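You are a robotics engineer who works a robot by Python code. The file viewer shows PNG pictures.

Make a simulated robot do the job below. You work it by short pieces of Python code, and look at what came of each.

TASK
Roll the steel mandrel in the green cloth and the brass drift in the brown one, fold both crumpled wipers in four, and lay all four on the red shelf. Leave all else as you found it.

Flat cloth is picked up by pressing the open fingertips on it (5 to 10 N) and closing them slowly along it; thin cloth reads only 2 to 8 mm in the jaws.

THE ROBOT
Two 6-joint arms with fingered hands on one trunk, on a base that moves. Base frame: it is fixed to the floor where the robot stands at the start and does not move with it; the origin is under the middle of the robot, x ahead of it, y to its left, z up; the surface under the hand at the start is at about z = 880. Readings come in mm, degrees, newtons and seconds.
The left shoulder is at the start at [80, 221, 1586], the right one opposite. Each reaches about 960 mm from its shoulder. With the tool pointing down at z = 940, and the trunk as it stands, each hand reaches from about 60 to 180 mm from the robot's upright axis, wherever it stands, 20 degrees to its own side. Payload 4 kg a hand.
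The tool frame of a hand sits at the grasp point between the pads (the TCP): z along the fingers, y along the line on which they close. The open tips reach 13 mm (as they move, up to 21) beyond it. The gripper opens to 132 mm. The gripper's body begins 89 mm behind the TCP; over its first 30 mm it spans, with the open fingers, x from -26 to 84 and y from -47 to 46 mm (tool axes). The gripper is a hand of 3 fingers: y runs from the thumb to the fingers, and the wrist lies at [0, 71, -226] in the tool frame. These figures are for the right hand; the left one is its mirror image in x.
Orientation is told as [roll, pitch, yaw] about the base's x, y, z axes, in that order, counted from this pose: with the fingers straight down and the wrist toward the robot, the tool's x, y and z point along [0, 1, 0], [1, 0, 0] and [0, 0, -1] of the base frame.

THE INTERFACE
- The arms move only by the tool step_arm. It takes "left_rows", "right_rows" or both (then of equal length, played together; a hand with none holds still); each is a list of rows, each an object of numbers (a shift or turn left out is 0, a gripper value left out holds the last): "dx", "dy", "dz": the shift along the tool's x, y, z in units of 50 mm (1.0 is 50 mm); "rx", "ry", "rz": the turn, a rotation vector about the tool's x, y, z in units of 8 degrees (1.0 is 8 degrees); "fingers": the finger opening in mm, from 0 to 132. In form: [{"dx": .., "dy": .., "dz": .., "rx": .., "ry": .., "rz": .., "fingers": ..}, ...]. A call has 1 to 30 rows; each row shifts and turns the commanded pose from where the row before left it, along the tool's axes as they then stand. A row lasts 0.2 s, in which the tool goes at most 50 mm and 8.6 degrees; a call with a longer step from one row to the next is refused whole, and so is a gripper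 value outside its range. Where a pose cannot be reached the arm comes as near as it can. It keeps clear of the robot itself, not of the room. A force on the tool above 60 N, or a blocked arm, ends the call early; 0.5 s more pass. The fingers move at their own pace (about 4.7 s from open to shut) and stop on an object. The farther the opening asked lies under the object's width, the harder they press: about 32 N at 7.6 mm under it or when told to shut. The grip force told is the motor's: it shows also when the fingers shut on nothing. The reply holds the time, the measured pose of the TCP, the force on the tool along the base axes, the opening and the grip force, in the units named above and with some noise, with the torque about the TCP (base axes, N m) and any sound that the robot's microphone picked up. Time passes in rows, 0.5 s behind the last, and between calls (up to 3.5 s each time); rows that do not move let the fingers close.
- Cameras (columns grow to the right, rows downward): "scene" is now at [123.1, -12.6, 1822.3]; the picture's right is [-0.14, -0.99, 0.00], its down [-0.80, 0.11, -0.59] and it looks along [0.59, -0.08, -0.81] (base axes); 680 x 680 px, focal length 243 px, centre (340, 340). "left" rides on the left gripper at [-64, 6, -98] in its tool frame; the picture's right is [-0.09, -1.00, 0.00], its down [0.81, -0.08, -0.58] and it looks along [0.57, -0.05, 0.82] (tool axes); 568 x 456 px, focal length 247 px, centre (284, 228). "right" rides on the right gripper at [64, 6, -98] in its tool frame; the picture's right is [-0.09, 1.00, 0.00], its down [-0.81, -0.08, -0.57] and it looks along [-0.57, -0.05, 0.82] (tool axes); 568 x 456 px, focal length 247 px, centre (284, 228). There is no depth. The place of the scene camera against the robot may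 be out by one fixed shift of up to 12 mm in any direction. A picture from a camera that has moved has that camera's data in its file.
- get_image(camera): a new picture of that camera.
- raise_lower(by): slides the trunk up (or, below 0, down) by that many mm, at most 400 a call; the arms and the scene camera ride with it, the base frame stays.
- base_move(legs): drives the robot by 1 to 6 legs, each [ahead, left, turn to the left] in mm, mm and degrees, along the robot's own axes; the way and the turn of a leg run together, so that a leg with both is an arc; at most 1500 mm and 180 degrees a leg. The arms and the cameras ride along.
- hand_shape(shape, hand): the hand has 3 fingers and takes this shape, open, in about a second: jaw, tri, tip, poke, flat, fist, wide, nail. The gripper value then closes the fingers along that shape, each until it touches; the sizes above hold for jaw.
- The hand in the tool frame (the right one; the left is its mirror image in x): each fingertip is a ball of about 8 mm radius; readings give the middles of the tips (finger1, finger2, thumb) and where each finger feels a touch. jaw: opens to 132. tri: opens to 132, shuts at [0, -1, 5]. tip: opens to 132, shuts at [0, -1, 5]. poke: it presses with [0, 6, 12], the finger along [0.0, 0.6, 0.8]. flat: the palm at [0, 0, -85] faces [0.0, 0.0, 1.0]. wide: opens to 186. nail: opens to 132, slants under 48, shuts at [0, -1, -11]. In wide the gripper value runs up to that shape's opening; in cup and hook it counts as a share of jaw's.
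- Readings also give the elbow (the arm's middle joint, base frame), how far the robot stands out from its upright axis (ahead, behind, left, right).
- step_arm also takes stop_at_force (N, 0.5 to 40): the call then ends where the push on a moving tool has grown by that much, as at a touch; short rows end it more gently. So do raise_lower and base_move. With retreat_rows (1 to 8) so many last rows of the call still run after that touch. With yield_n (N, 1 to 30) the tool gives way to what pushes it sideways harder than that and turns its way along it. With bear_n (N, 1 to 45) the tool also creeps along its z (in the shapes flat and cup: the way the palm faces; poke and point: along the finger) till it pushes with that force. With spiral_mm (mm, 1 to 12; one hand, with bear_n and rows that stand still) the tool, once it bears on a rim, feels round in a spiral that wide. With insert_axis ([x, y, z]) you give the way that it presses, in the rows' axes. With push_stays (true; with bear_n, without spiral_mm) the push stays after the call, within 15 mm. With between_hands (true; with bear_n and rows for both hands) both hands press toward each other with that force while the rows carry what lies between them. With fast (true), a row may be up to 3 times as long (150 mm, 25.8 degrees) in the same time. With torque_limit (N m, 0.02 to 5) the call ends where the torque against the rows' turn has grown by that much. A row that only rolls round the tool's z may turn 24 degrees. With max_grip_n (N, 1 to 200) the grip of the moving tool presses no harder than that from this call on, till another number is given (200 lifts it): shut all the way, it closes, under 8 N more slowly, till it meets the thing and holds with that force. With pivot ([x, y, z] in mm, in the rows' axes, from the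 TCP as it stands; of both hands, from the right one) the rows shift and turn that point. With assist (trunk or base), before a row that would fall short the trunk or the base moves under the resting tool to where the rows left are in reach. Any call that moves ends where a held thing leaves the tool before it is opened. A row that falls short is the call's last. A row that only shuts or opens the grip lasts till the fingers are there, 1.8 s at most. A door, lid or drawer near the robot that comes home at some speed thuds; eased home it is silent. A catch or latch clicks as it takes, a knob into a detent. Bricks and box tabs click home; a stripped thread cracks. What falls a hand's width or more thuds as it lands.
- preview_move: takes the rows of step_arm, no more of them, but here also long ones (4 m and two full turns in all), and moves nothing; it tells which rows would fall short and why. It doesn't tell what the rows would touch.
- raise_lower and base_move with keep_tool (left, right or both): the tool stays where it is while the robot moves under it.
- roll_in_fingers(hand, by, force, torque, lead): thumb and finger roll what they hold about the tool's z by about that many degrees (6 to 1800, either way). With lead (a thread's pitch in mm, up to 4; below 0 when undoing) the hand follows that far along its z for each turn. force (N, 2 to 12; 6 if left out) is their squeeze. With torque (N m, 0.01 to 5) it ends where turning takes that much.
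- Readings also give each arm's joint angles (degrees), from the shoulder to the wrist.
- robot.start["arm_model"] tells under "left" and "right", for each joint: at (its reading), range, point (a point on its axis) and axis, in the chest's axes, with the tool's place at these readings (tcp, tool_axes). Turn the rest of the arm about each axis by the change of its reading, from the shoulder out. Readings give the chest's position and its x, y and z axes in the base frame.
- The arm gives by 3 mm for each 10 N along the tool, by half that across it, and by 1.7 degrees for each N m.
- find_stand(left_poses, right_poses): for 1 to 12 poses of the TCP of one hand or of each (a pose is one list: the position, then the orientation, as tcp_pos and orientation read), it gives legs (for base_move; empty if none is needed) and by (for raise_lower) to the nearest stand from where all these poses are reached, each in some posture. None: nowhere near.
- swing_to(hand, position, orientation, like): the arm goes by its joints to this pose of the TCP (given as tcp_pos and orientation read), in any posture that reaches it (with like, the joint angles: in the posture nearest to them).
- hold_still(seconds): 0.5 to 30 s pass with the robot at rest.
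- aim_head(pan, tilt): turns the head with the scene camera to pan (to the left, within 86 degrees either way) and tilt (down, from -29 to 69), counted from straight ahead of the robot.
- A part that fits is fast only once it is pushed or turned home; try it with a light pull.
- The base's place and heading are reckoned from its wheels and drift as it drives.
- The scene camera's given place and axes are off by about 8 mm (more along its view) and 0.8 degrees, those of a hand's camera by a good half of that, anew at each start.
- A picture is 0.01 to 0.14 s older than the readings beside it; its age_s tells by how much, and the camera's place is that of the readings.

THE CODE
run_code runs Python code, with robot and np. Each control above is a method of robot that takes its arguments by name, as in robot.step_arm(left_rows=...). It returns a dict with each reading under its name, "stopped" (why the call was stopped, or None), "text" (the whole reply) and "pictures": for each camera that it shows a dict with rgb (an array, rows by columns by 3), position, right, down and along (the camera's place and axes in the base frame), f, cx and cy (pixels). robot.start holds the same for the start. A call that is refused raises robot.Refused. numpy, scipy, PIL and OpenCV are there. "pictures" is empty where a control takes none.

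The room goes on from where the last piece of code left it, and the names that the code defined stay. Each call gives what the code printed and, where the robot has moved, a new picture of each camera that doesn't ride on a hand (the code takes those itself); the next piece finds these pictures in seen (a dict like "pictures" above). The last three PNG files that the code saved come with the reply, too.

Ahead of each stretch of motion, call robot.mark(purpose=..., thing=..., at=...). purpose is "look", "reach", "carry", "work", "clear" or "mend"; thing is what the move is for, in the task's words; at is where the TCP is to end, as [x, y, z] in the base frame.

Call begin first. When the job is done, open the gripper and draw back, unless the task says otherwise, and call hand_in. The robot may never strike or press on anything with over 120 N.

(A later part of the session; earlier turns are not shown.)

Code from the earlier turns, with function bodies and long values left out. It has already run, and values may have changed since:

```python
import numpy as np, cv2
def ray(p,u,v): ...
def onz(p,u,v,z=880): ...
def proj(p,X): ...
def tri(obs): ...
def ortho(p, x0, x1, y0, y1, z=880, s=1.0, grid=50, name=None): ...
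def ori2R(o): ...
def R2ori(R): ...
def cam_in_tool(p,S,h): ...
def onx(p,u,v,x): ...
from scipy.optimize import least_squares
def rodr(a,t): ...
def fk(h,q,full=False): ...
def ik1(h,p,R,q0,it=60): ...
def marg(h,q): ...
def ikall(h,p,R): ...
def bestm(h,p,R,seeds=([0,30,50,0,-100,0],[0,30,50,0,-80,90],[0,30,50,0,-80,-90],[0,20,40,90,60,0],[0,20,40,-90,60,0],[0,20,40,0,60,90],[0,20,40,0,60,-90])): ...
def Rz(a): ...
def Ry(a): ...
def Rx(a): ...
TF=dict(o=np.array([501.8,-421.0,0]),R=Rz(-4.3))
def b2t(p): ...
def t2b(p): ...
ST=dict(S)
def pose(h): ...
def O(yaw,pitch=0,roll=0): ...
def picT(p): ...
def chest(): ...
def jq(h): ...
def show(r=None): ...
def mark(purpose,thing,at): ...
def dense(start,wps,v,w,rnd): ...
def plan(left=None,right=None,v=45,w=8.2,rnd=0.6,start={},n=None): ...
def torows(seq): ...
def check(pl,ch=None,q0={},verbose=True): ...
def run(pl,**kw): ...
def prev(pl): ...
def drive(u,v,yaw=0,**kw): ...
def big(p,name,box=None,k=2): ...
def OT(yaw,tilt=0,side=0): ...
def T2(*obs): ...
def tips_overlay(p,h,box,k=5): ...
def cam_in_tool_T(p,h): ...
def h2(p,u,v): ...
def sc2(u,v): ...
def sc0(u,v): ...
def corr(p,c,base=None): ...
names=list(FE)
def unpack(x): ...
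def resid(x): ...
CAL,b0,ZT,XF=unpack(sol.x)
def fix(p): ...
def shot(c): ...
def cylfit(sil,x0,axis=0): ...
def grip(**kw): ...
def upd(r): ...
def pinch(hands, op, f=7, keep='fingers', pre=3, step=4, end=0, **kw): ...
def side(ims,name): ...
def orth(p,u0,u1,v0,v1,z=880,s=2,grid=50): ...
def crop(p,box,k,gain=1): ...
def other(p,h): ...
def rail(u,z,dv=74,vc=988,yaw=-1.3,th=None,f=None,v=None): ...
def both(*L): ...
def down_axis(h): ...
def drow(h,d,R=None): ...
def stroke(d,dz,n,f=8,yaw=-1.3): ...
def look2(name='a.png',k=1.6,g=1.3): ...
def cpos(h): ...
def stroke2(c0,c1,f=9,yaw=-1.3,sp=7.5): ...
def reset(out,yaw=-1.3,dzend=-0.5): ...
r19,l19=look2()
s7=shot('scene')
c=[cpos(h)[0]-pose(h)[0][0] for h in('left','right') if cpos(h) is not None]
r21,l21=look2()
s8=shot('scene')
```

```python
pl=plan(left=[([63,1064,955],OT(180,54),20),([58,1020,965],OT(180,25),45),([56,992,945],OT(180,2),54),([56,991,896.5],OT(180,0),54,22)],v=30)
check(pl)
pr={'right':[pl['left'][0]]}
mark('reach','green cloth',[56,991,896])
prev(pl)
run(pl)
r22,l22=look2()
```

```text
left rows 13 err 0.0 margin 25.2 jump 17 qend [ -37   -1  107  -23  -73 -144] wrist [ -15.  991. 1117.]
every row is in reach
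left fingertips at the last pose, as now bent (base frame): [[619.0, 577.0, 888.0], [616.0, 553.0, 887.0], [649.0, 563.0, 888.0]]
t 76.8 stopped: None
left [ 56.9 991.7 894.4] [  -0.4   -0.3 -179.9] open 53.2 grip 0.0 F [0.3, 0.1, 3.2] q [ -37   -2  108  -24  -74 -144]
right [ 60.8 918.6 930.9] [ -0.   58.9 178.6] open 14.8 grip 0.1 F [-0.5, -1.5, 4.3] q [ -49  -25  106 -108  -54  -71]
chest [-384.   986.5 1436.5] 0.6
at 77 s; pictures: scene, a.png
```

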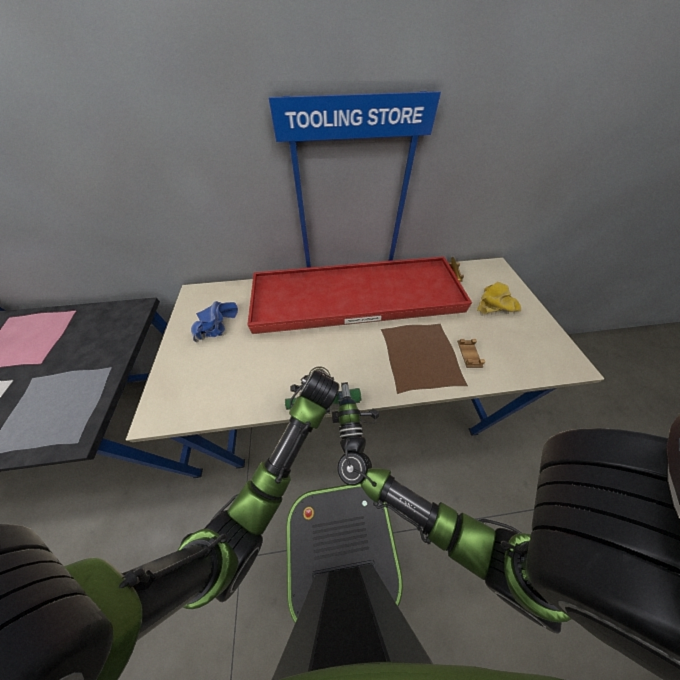

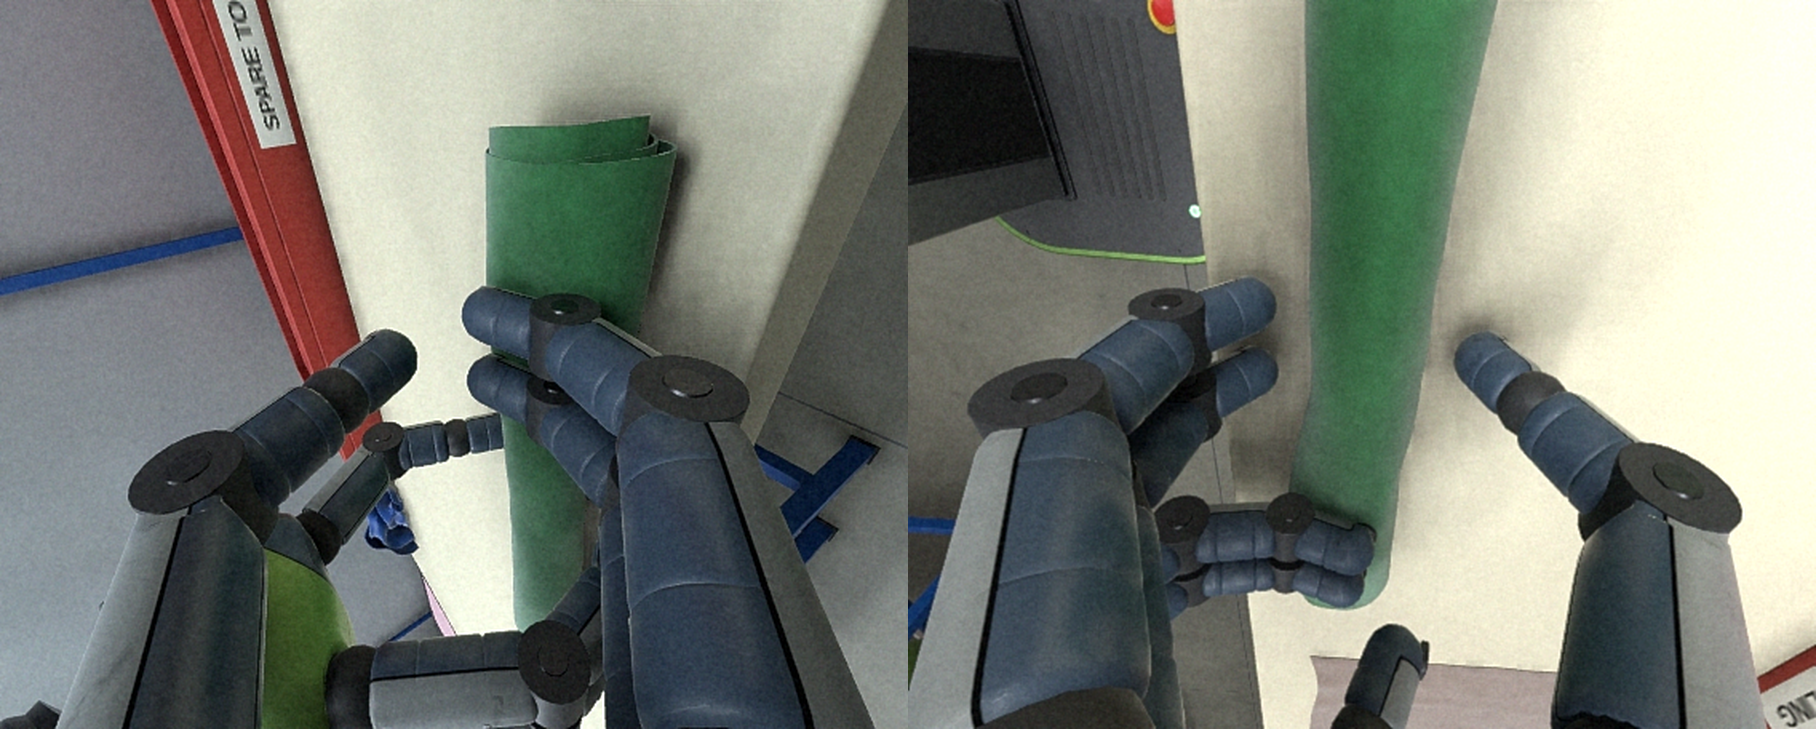

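```python
r=grip(left=14);print(ST['left_fingertips'],ST.get('left_touch'))
mark('carry','green cloth',[545,505,937])
pl=plan(right=[([58,915,955],OT(178,54),20),([75,800,1000],OT(150,30),50),([150,740,1030],OT(110,15),55)],
        left=[([57,991.7,896],None,None,1.0),([60,991,925],None,None,12),([150,988,1000],OT(180,0))],v=32)
check(pl)
run(pl)
r23,l23=look2();print(ST['left_fingertips'],ST.get('left_touch'),ST['left_torque'])
```

```text
t 78.1 stopped: None
left [ 56.9 991.3 893.5] [  -0.5   -0.2 -179.7] open 28.2 grip 31.8 F [2.1, -1.5, 2.2] q [ -37   -2  108  -24  -74 -143]
right [ 60.5 918.4 931.1] [ -0.1  58.8 178.6] open 14.2 grip 0.0 F [-1.3, -1.6, 5.3] q [ -49  -25  106 -108  -54  -72]
chest [-383.9  986.2 1436.5] 0.6
[[-11.4, 20.5, 4.5], [11.4, 20.2, 3.8], [-0.2, -20.1, 3.5]] [[-8.9, 19.8, 13.7], [14.2, 15.9, 9.3], [3.5, -19.8, 12.1]]
left rows 14 err 0.0 margin 17.4 jump 3 qend [ -30   15  105  -18  -84 -155] wrist [  79.  988. 1221.]
right rows 14 err 0.0 margin 15.1 jump 12 qend [  -5    6  120  -40  -97 -114] wrist [  68.  806. 1237.]
arm gap 109
t 81.7 stopped: None
left [150.8 988.  999.2] [  0.1   0.3 179.6] open 26.9 grip 32.0 F [-0.3, -0.5, -7.6] q [ -30   14  107  -19  -85 -155]
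right [ 150.8  740.1 1027.7] [-14.1   5.3 109.7] open 54.0 grip 0.1 F [-0.1, -0.3, -0.5] q [  -6    5  121  -41  -97 -115]
chest [-380.7  986.1 1436.4] 0.6
[[-11.9, 20.0, 5.0], [12.1, 20.4, 5.1], [-0.2, -20.1, 3.5]] [None, None, [1.6, -12.0, 0.5]] [0.19, -0.05, 0.01]
at 82 s; pictures: scene, a.png
```

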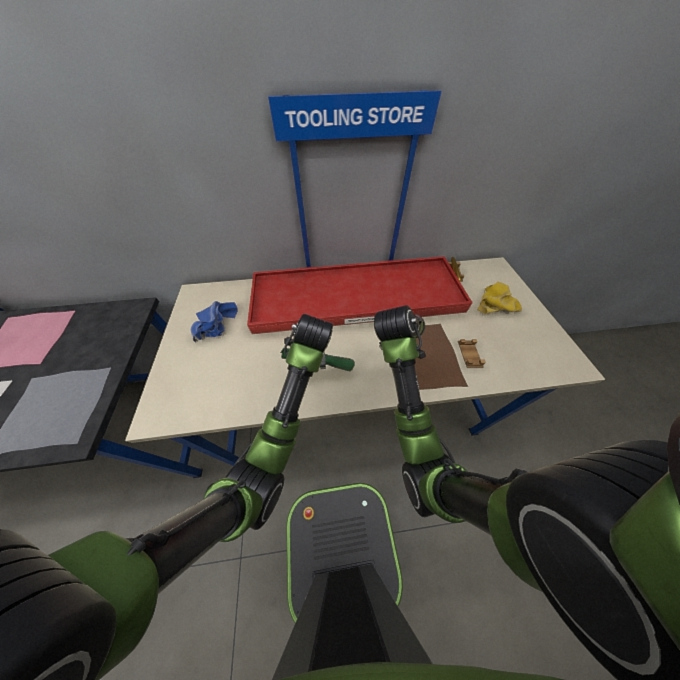

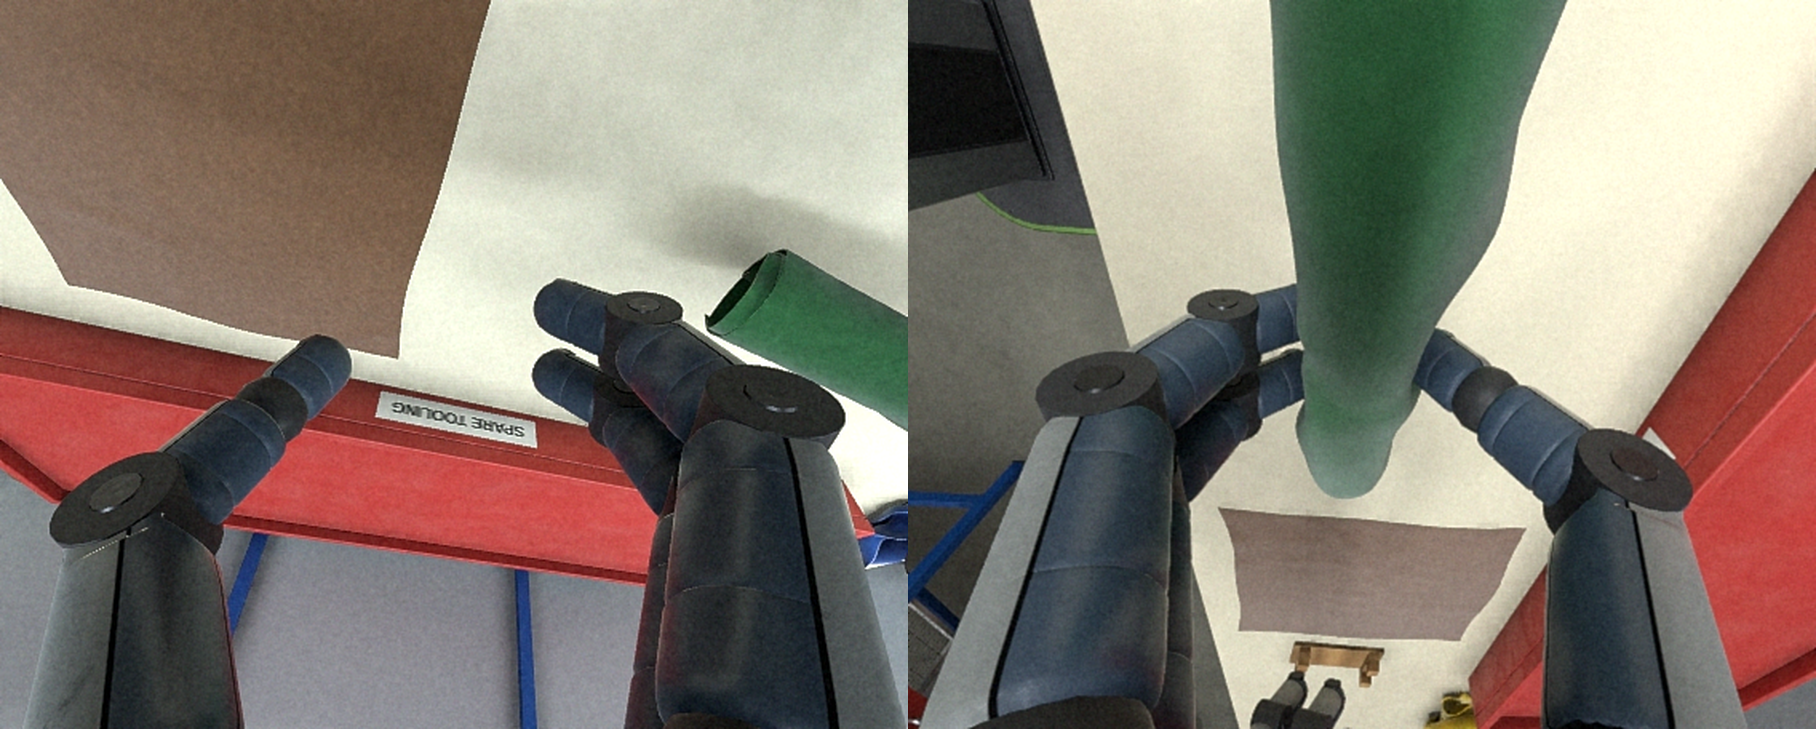

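```python
drive(-165,505)
s9=shot('scene');r24=shot('right');l24=shot('left');big(r24,'a.png');big(l24,'b.png')
ortho(s9,-50,780,-50,1300,880,1.2,name='c.png')
```

```text
t 86.4 stopped: stopped in leg 1: the held thing left the tool; the commanded pose is now the measured one
left [149.8 988.4 999.6] [  0.3   0.3 179.6] open 14.6 grip 0.0 F [-0.4, -0.8, 0.5] q [ -30   14  107  -18  -85 -155]
right [ 150.3  741.2 1027.9] [-14.1   5.3 109.7] open 54.0 grip 0.1 F [-0.1, -0.8, -0.1] q [  -6    5  121  -41  -97 -115]
chest [-381.7  986.1 1436.5] 0.6
base [-386.3  990.     0. ]
at 86 s; pictures: scene, a.png, b.png, c.png
```

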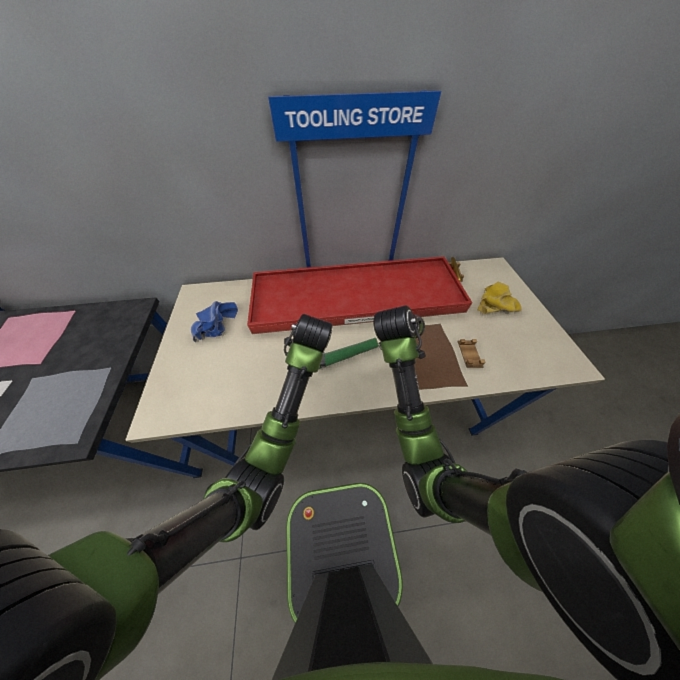

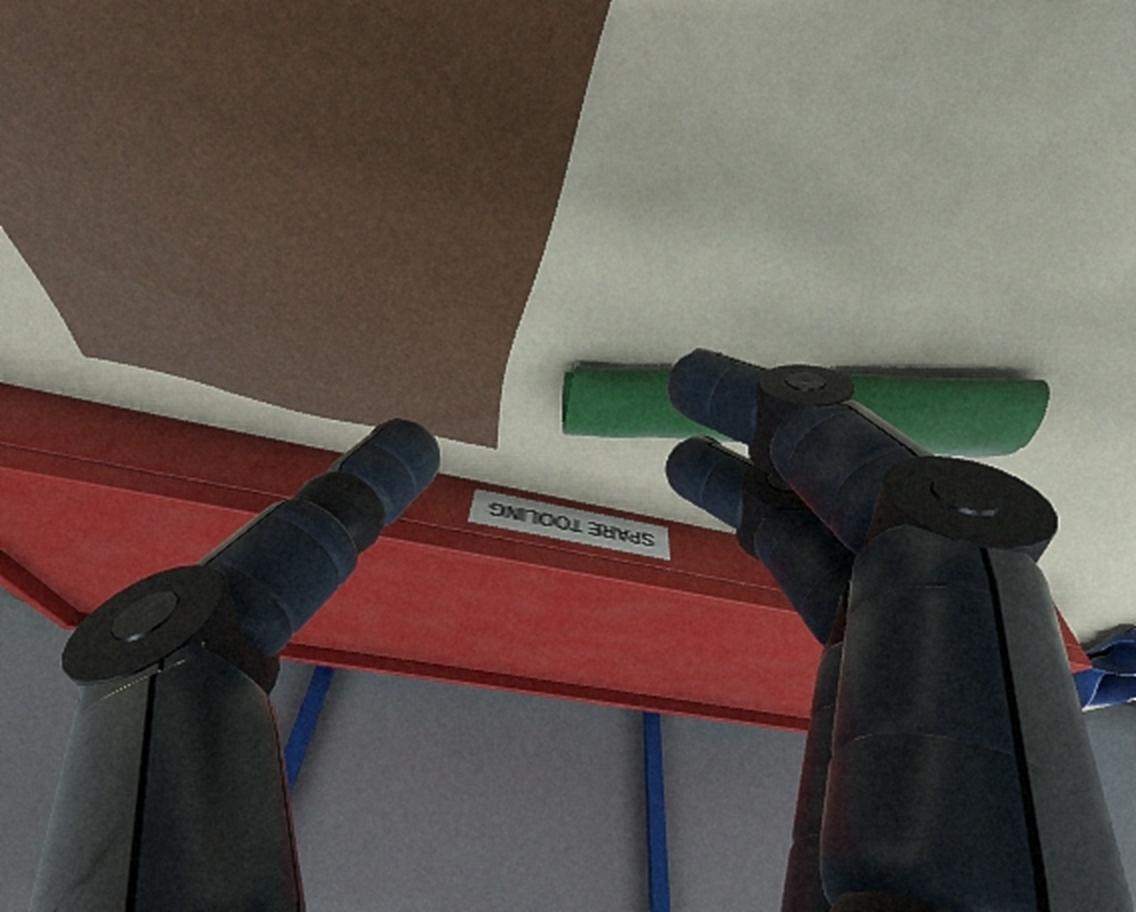

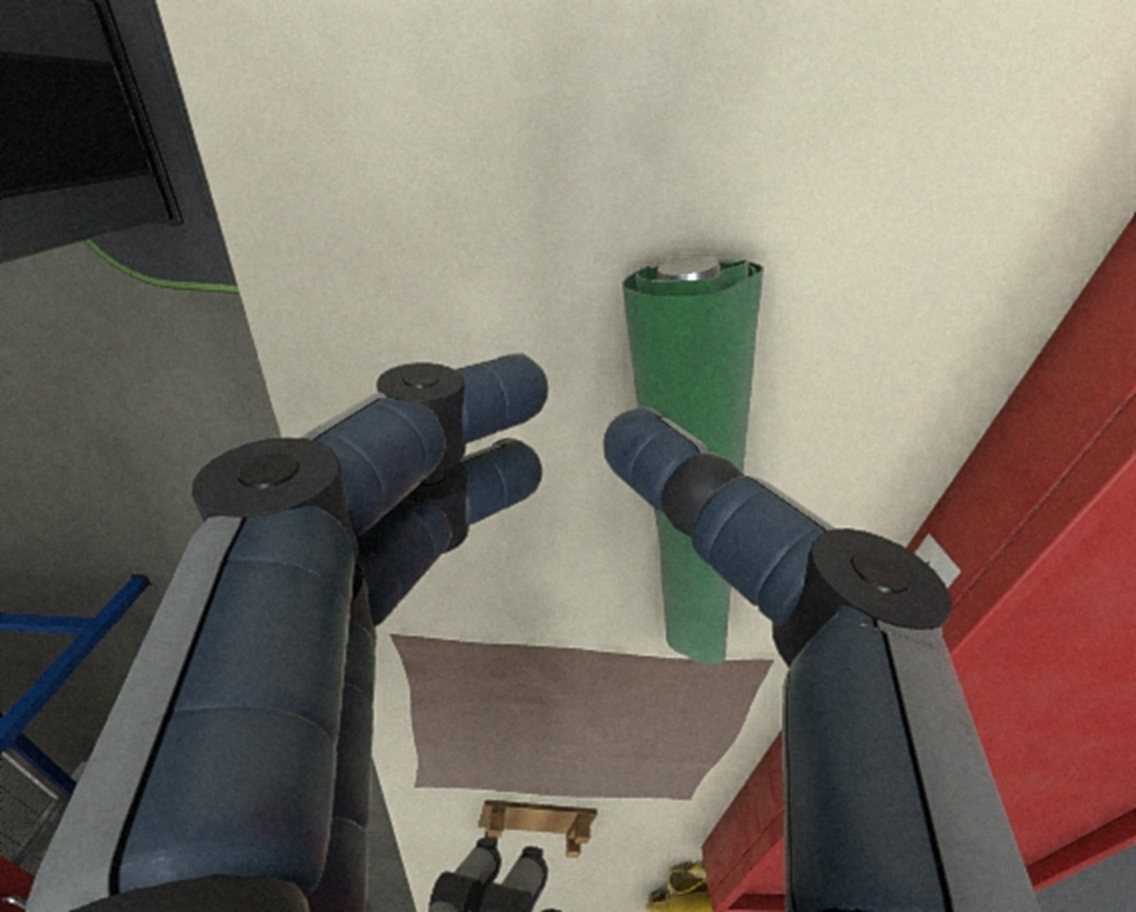

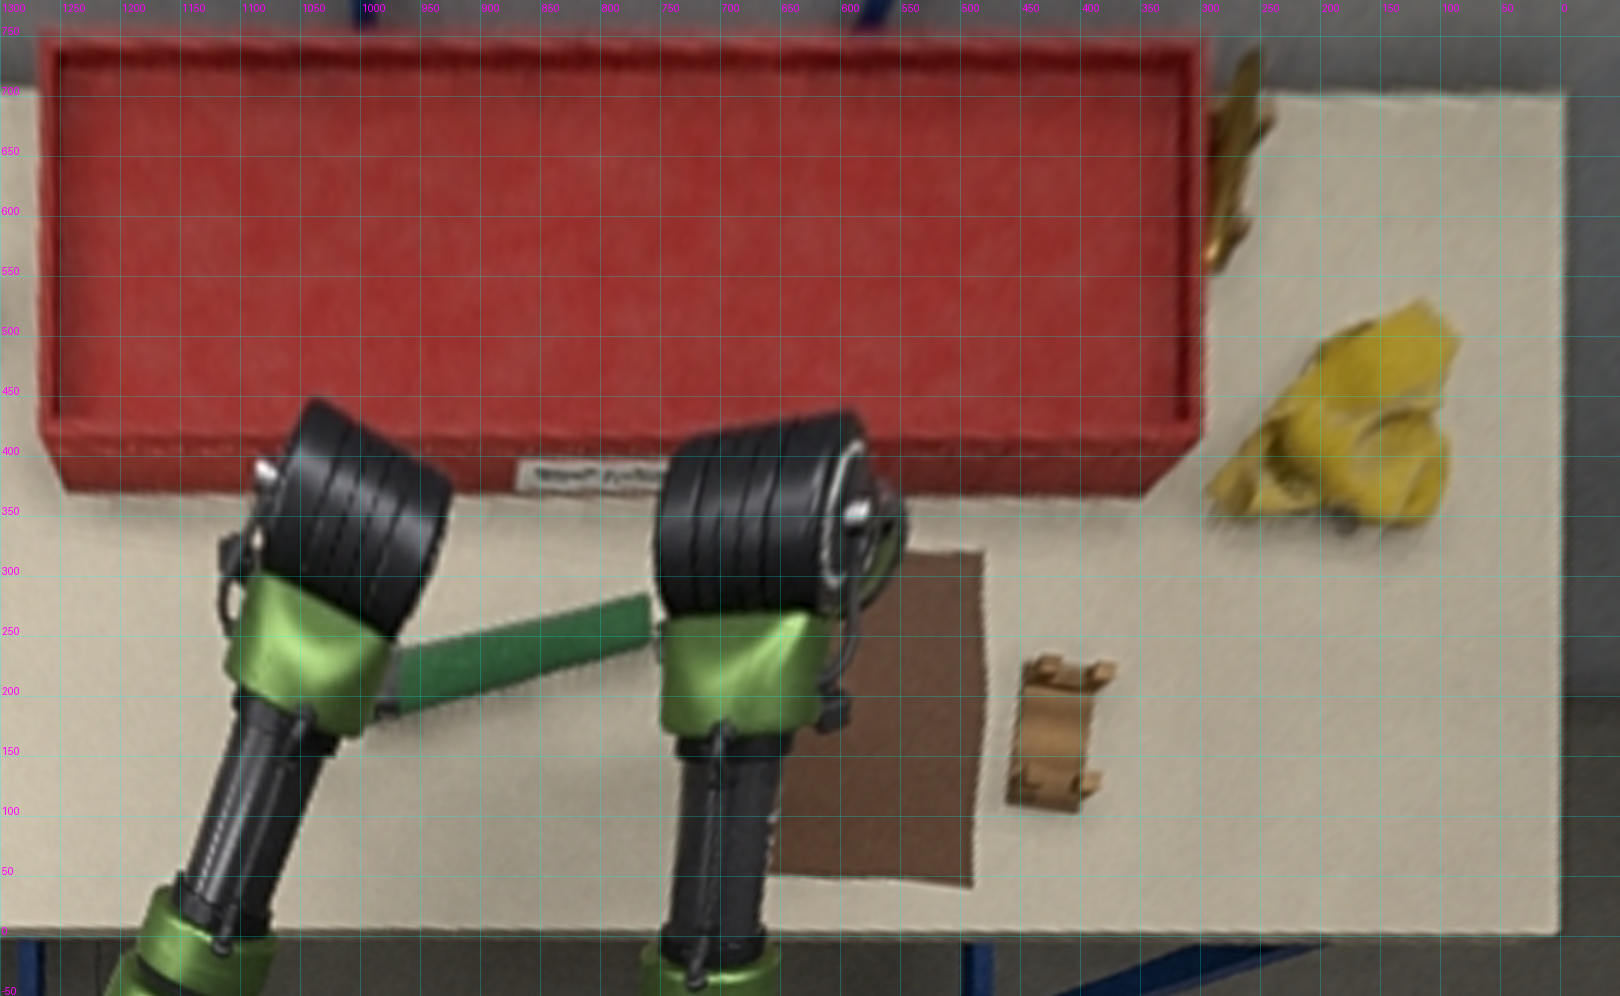

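```python
side([crop(l24,(290,110,410,200),7,1.3),crop(r24,(260,160,380,250),7,1.7)],'a.png')
side([orth(p,130,330,700,1050,z=893) for p in(l24,r24)],'b.png')
print(ST['text'][:200])
print('end',onz(l24,344,132,893),onz(l24,344,139,905),onz(l24,312,143,895),onz(l24,381,134,890))
print('right end',onz(r24,283,186,885),onz(r24,281,216,895))
```

```text
taken
end [ 192.6 1006.7  893. ] [ 190.7 1004.4  905. ] [168.7 996.6 895. ] [ 223.2 1007.1  890. ]
right end [245.1 758.6 885. ] [282.6 766.5 895. ]
at 86 s; pictures: a.png, b.png
```

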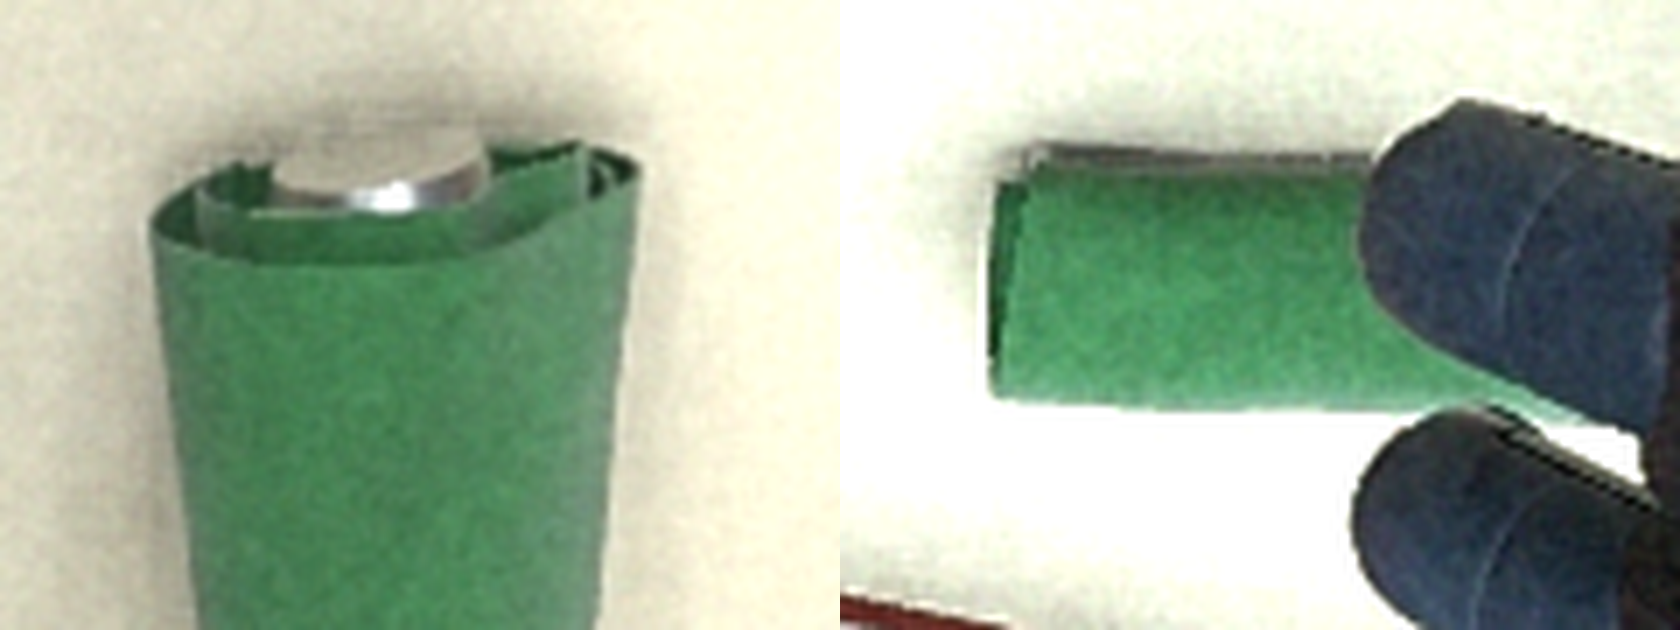

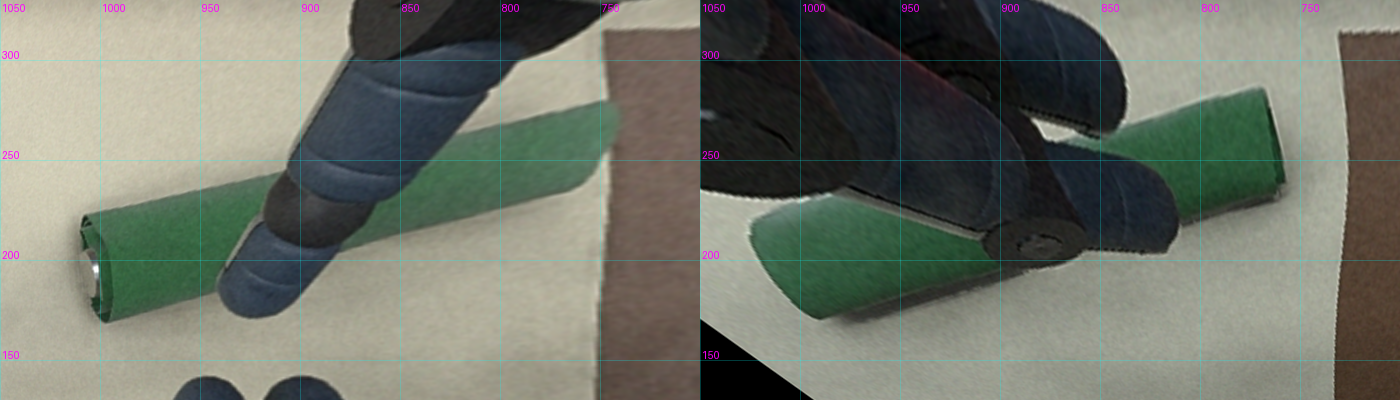

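```python
mark('mend','green cloth',[193,1020,900])
drive(-255,775)
dvec=np.array([67,-244,0.]);dvec/=np.linalg.norm(dvec);print(dvec)
s10=shot('scene');r25=shot('right');l25=shot('left');big(r25,'a.png');big(l25,'b.png')
ortho(s10,-50,780,200,1300,880,1.2,name='c.png')
```

```text
t 89.1 stopped: None
left [280.7 761.2 999.9] [  0.3   0.4 178.4] open 14.6 grip 0.1 F [-0.5, -0.8, 1.5] q [ -30   14  107  -18  -85 -155]
right [ 275.7  514.  1028.3] [-14.1   5.3 108.5] open 54.1 grip 0.0 F [0.3, 0.0, -0.2] q [  -6    5  121  -41  -97 -115]
chest [-250.8  770.8 1436.5] -0.6
base [-251.6  769.5    0. ]
[ 0.3 -1.   0. ]
at 89 s; pictures: scene, a.png, b.png, c.png
```

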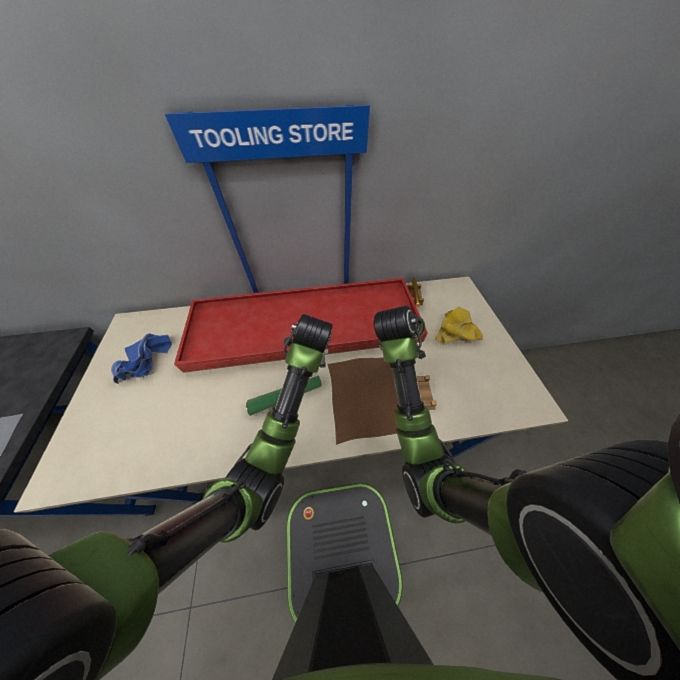

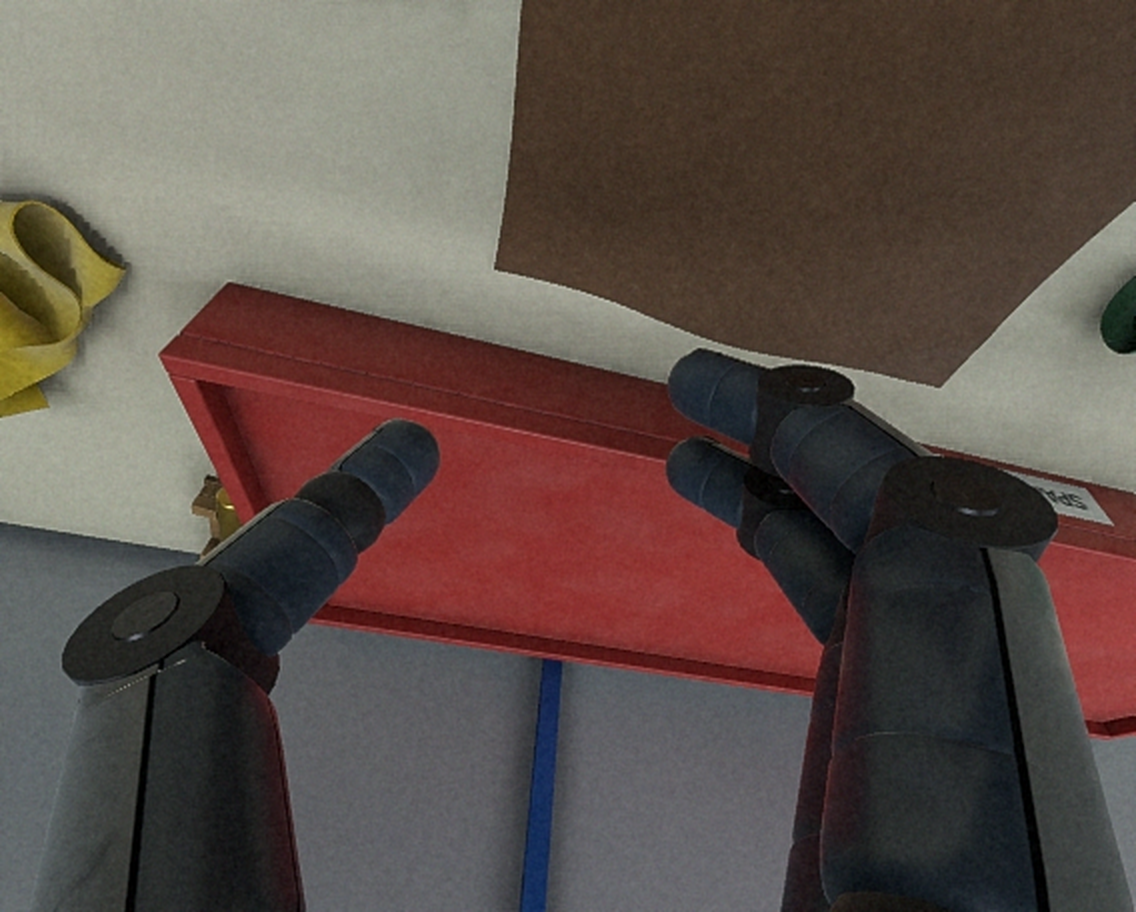

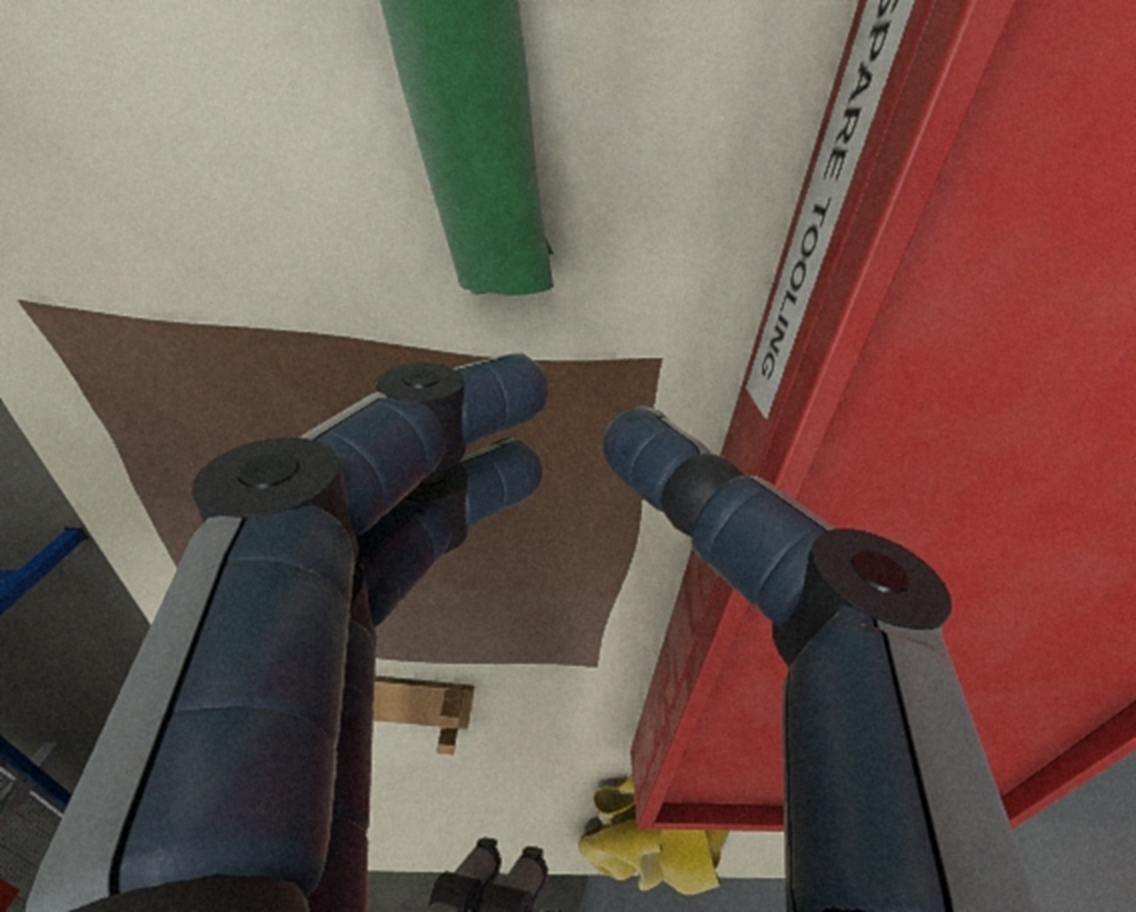

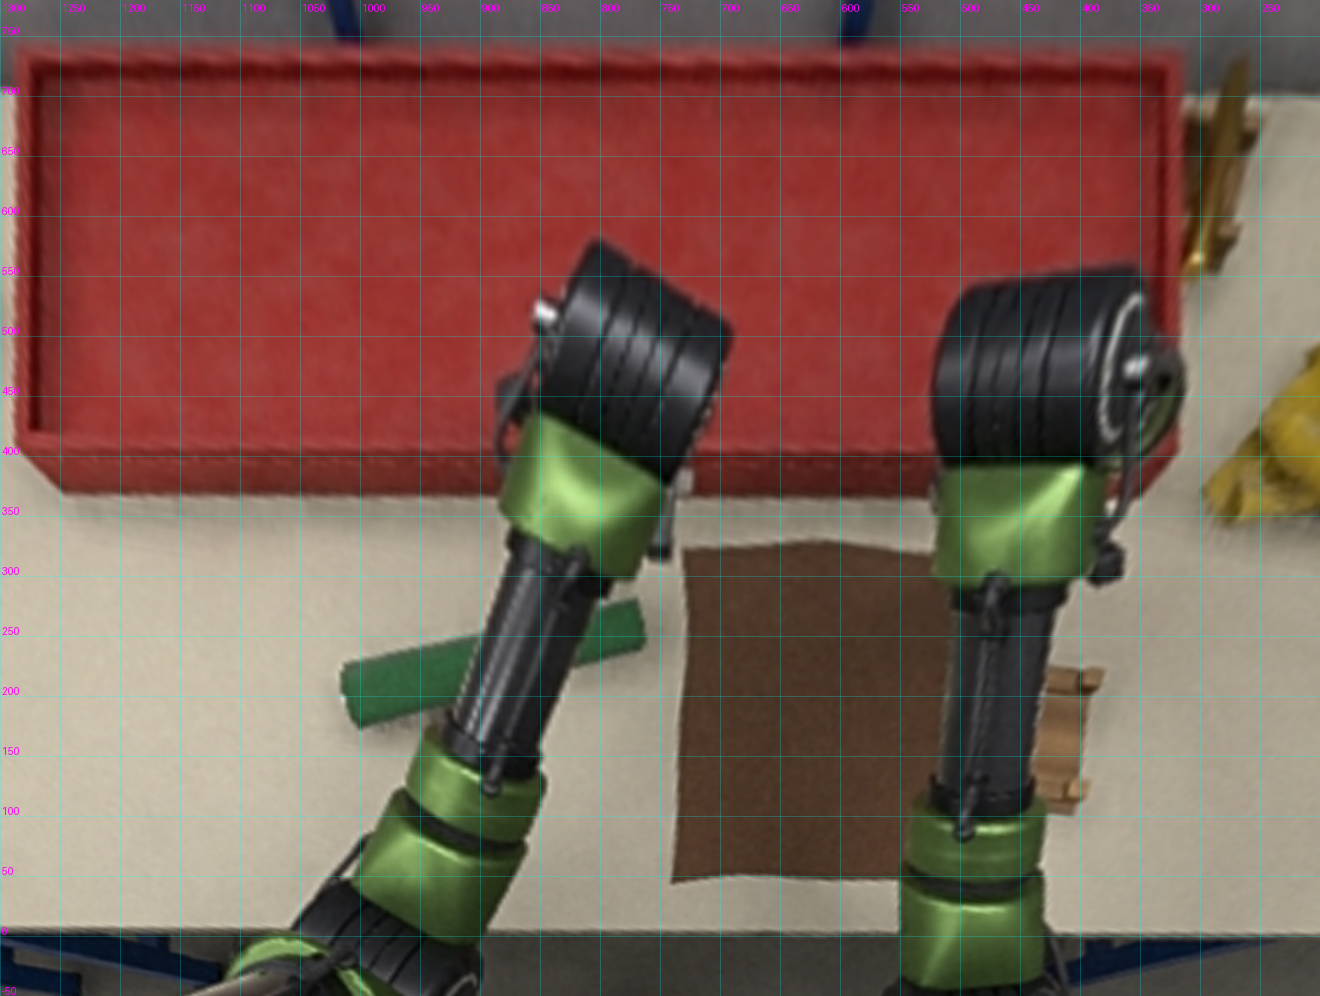

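```python
LM={n:XF[i] for i,n in enumerate(names)}
def reloc(obs,k=2):
    def f(x):
        Q=Rz(x[2]);c=chest()[0]*[1,1,0];r=[]
        for p,u,v,n in obs:
            X=Q.T@(LM[n]-c-[x[0],x[1],0])+c;r+=list(proj(p,X)-np.array([u,v])/k)
        return r
    s=least_squares(f,[0,0,0],loss='soft_l1');x=s.x;print('shift',np.round(x,2),'res',np.round(s.fun,1))
    Q=Rz(x[2]);c=chest()[0]*[1,1,0];t=c+[x[0],x[1],0]-Q@c   # new = Q old + t
    Rn=TF['R']@Q.T;TF['o']=TF['o']-Rn@t;TF['R']=Rn
reloc([(r25,494,268,'bfr'),(r25,941,387,'bfl'),(r25,229,283,'scb'),(r25,159,356,'Xsct'),(l25,18,300,'bnl'),(l25,662,358,'bfl'),(l25,598,667,'bfr')])
E=np.array([192.8,1006.5,892.5]);ya=np.degrees(np.arctan2(dvec[1],dvec[0]));print(ya)
Rp=O(ya,-50);thumb=np.array([0,-29,4.2])
def tcp_for(ball,R=Rp): return ball-R@thumb
pre=tcp_for(E-dvec*(8+14)+[0,0,-1])
pl=plan(left=[([250,900,1000],OT(-140,5),30),(pre+[-8,30,45],O(ya,-45),40),(pre,Rp,40,20)],
        right=[([262,700,985],OT(160,5),20),([256,772,940],OT(178,0),10)],v=40)
check(pl);prev(pl)
```

```text
shift [ 0.7 -1.6 -0.1] res [ 0.  -1.2  1.4 -0.9 -0.  -0.7  0.8 -0.6  3.7  0.5  1.2  0.   0.9 -0.6]
-74.64558195179869
left rows 21 err 0.0 margin 1.4 jump 5 qend [  25   -3  107   10 -106  -96] wrist [ 157. 1136. 1111.]
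right rows 21 err 0.0 margin 18.5 jump 2 qend [ -33    9  102  -22  -77 -148] wrist [ 185.  775. 1161.]
arm gap 183
every row is in reach
left fingertips at the last pose, as now bent (base frame): [[758.0, 561.0, 924.0], [782.0, 566.0, 924.0], [766.0, 584.0, 901.0]]
right fingertips at the last pose, as now bent (base frame): [[779.0, 324.0, 935.0], [782.0, 348.0, 935.0], [851.0, 328.0, 936.0]]
at 89 s; pictures: scene
```

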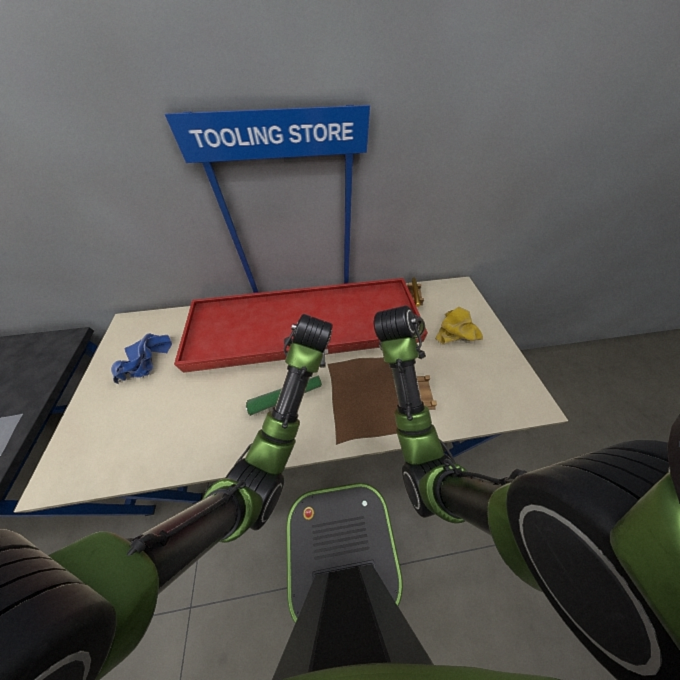

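```python
gR=E+dvec*190
pl=plan(left=[([250,900,1000],OT(-140,8),30),(pre+[-8,30,45],Ry(-6)@O(ya,-45),40),(pre,Rp,40,20)],
        right=[([255,720,1000],OT(160,5),60),([gR[0],gR[1]-5,950],OT(ya+270,0),64)],v=40)
check(pl)
mark('mend','steel mandrel',pre)
run(pl)
r26=shot('right');l26=shot('left');big(r26,'a.png');big(l26,'b.png');print(ST['left_fingertips'])
```

```text
left rows 21 err 0.0 margin 6.5 jump 6 qend [  25   -3  107   10 -106  -96] wrist [ 157. 1136. 1111.]
right rows 21 err 0.0 margin 11.3 jump 4 qend [ -36   10  102  -13  -75 -161] wrist [ 175.  800. 1171.]
arm gap 183
t 94.6 stopped: None
left [ 191.6 1012.6  915.9] [ -0.1 -49.9 -74.6] open 38.7 grip 0.1 F [-0.8, 0.4, 1.2] q [  25   -3  109   10 -107  -96]
right [243.5 817.9 949.9] [   0.2    0.  -164.8] open 62.5 grip 0.1 F [0.1, 0.0, 0.2] q [ -37   10  104  -14  -76 -161]
chest [-250.2  770.4 1436.5] -0.7
[[-12.0, 27.3, 6.2], [11.6, 28.9, 4.6], [-0.4, -28.5, 4.4]]
at 95 s; pictures: scene, a.png, b.png
```

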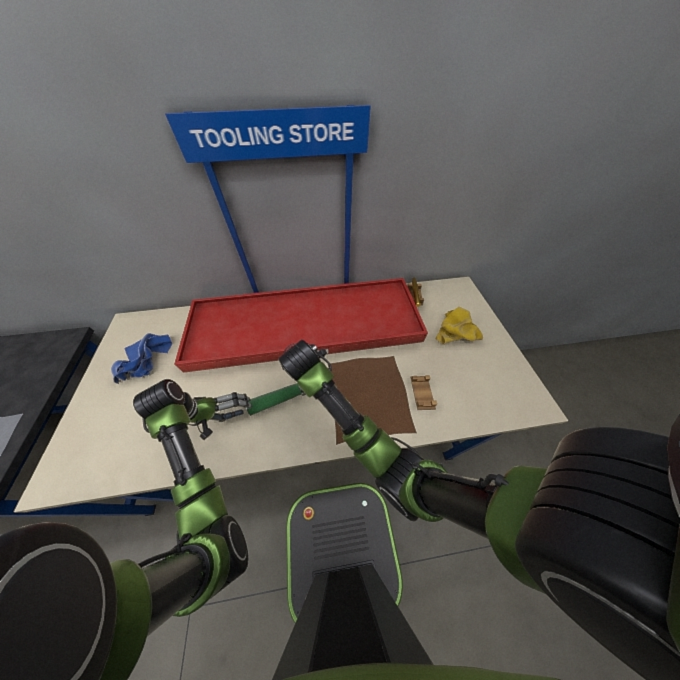

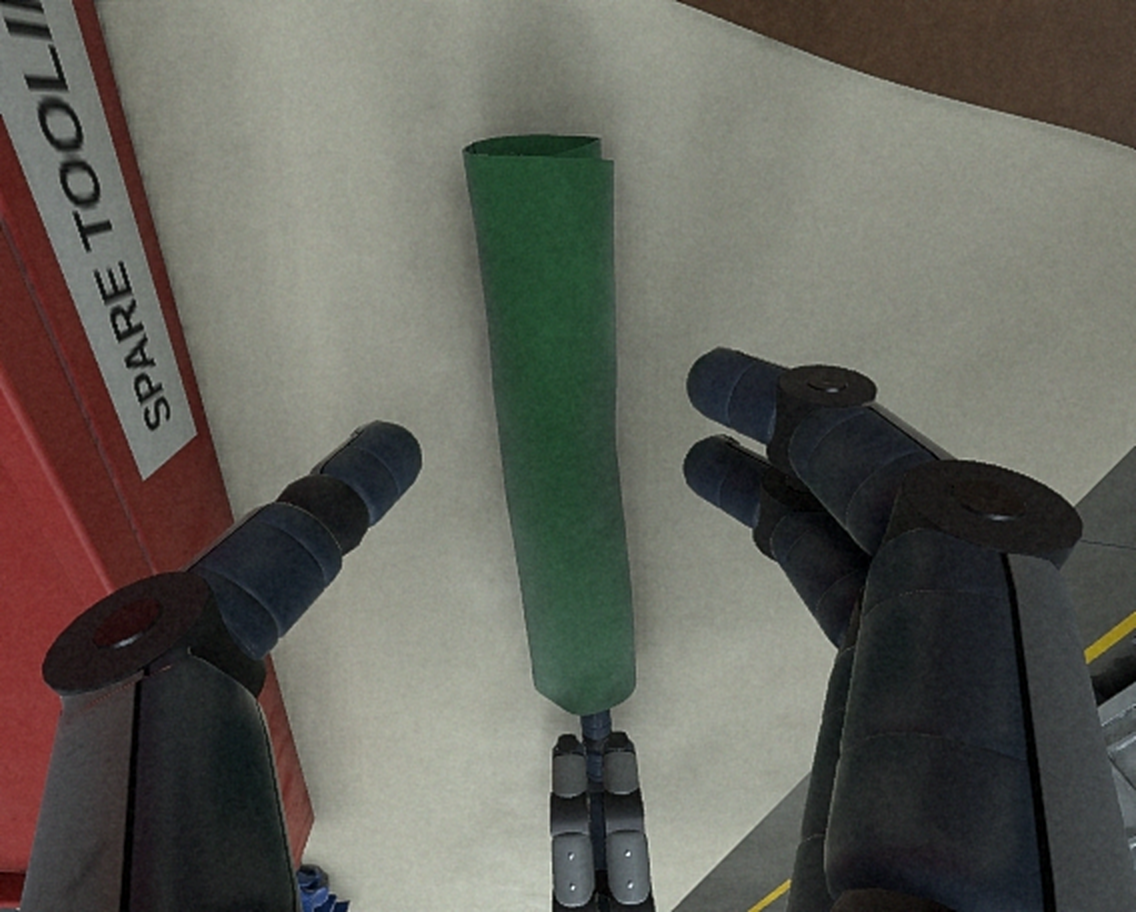

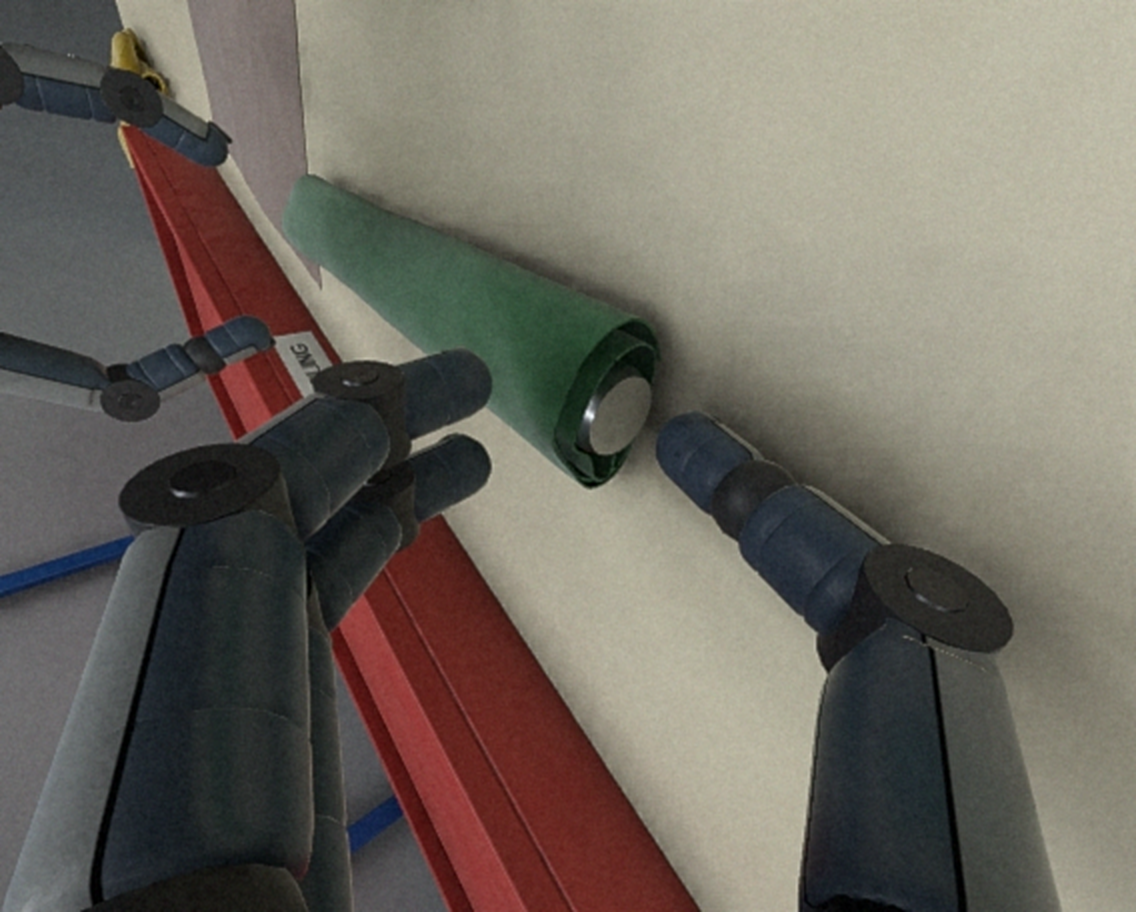

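```python
print(onz(l26,310.5,208,893),T2((l26,621,416),(l24,688,264)))
p,R=pose('left');ball=p+R@np.array(ST['left_fingertips'][2]);print('ball',ball)
Ec=onz(l26,310.5,208,893);lat=np.cross([0,0,1],dvec);off=(Ec-ball)@lat;gap=(Ec-ball)@dvec-8;print(off,gap)
tgt=p+lat*off+dvec*(gap+12)+[0,0,892-ball[2]]
pl=plan(left=[(p+lat*off+dvec*(gap-5)+[0,0,892-ball[2]],R),(tgt,R)],v=5,rnd=.4)
mark('mend','steel mandrel',p+dvec*(gap+28))
run(pl);print(cpos('left'))
r27,l27=look2()
```

```text
[ 195.5 1004.4  893. ] (array([ 191.3, 1007.5,  897.7]), np.float64(0.4))
ball [ 187.3 1026.9  891.3]
1.9936927138720244 15.917548545009438
t 96.6 stopped: None
left [200.9 987.4 916.6] [  0.  -49.9 -74.6] open 39.3 grip 0.1 F [-0.4, 1.9, 1.2] q [  20   -3  109   10 -106  -91]
right [243.4 818.  949.9] [   0.2    0.  -164.8] open 62.5 grip 0.1 F [0.2, -0.1, 0.2] q [ -37   10  104  -14  -76 -161]
chest [-250.3  770.6 1436.5] -0.7
[198.6 995.8 891.8]
at 97 s; pictures: scene, a.png
```

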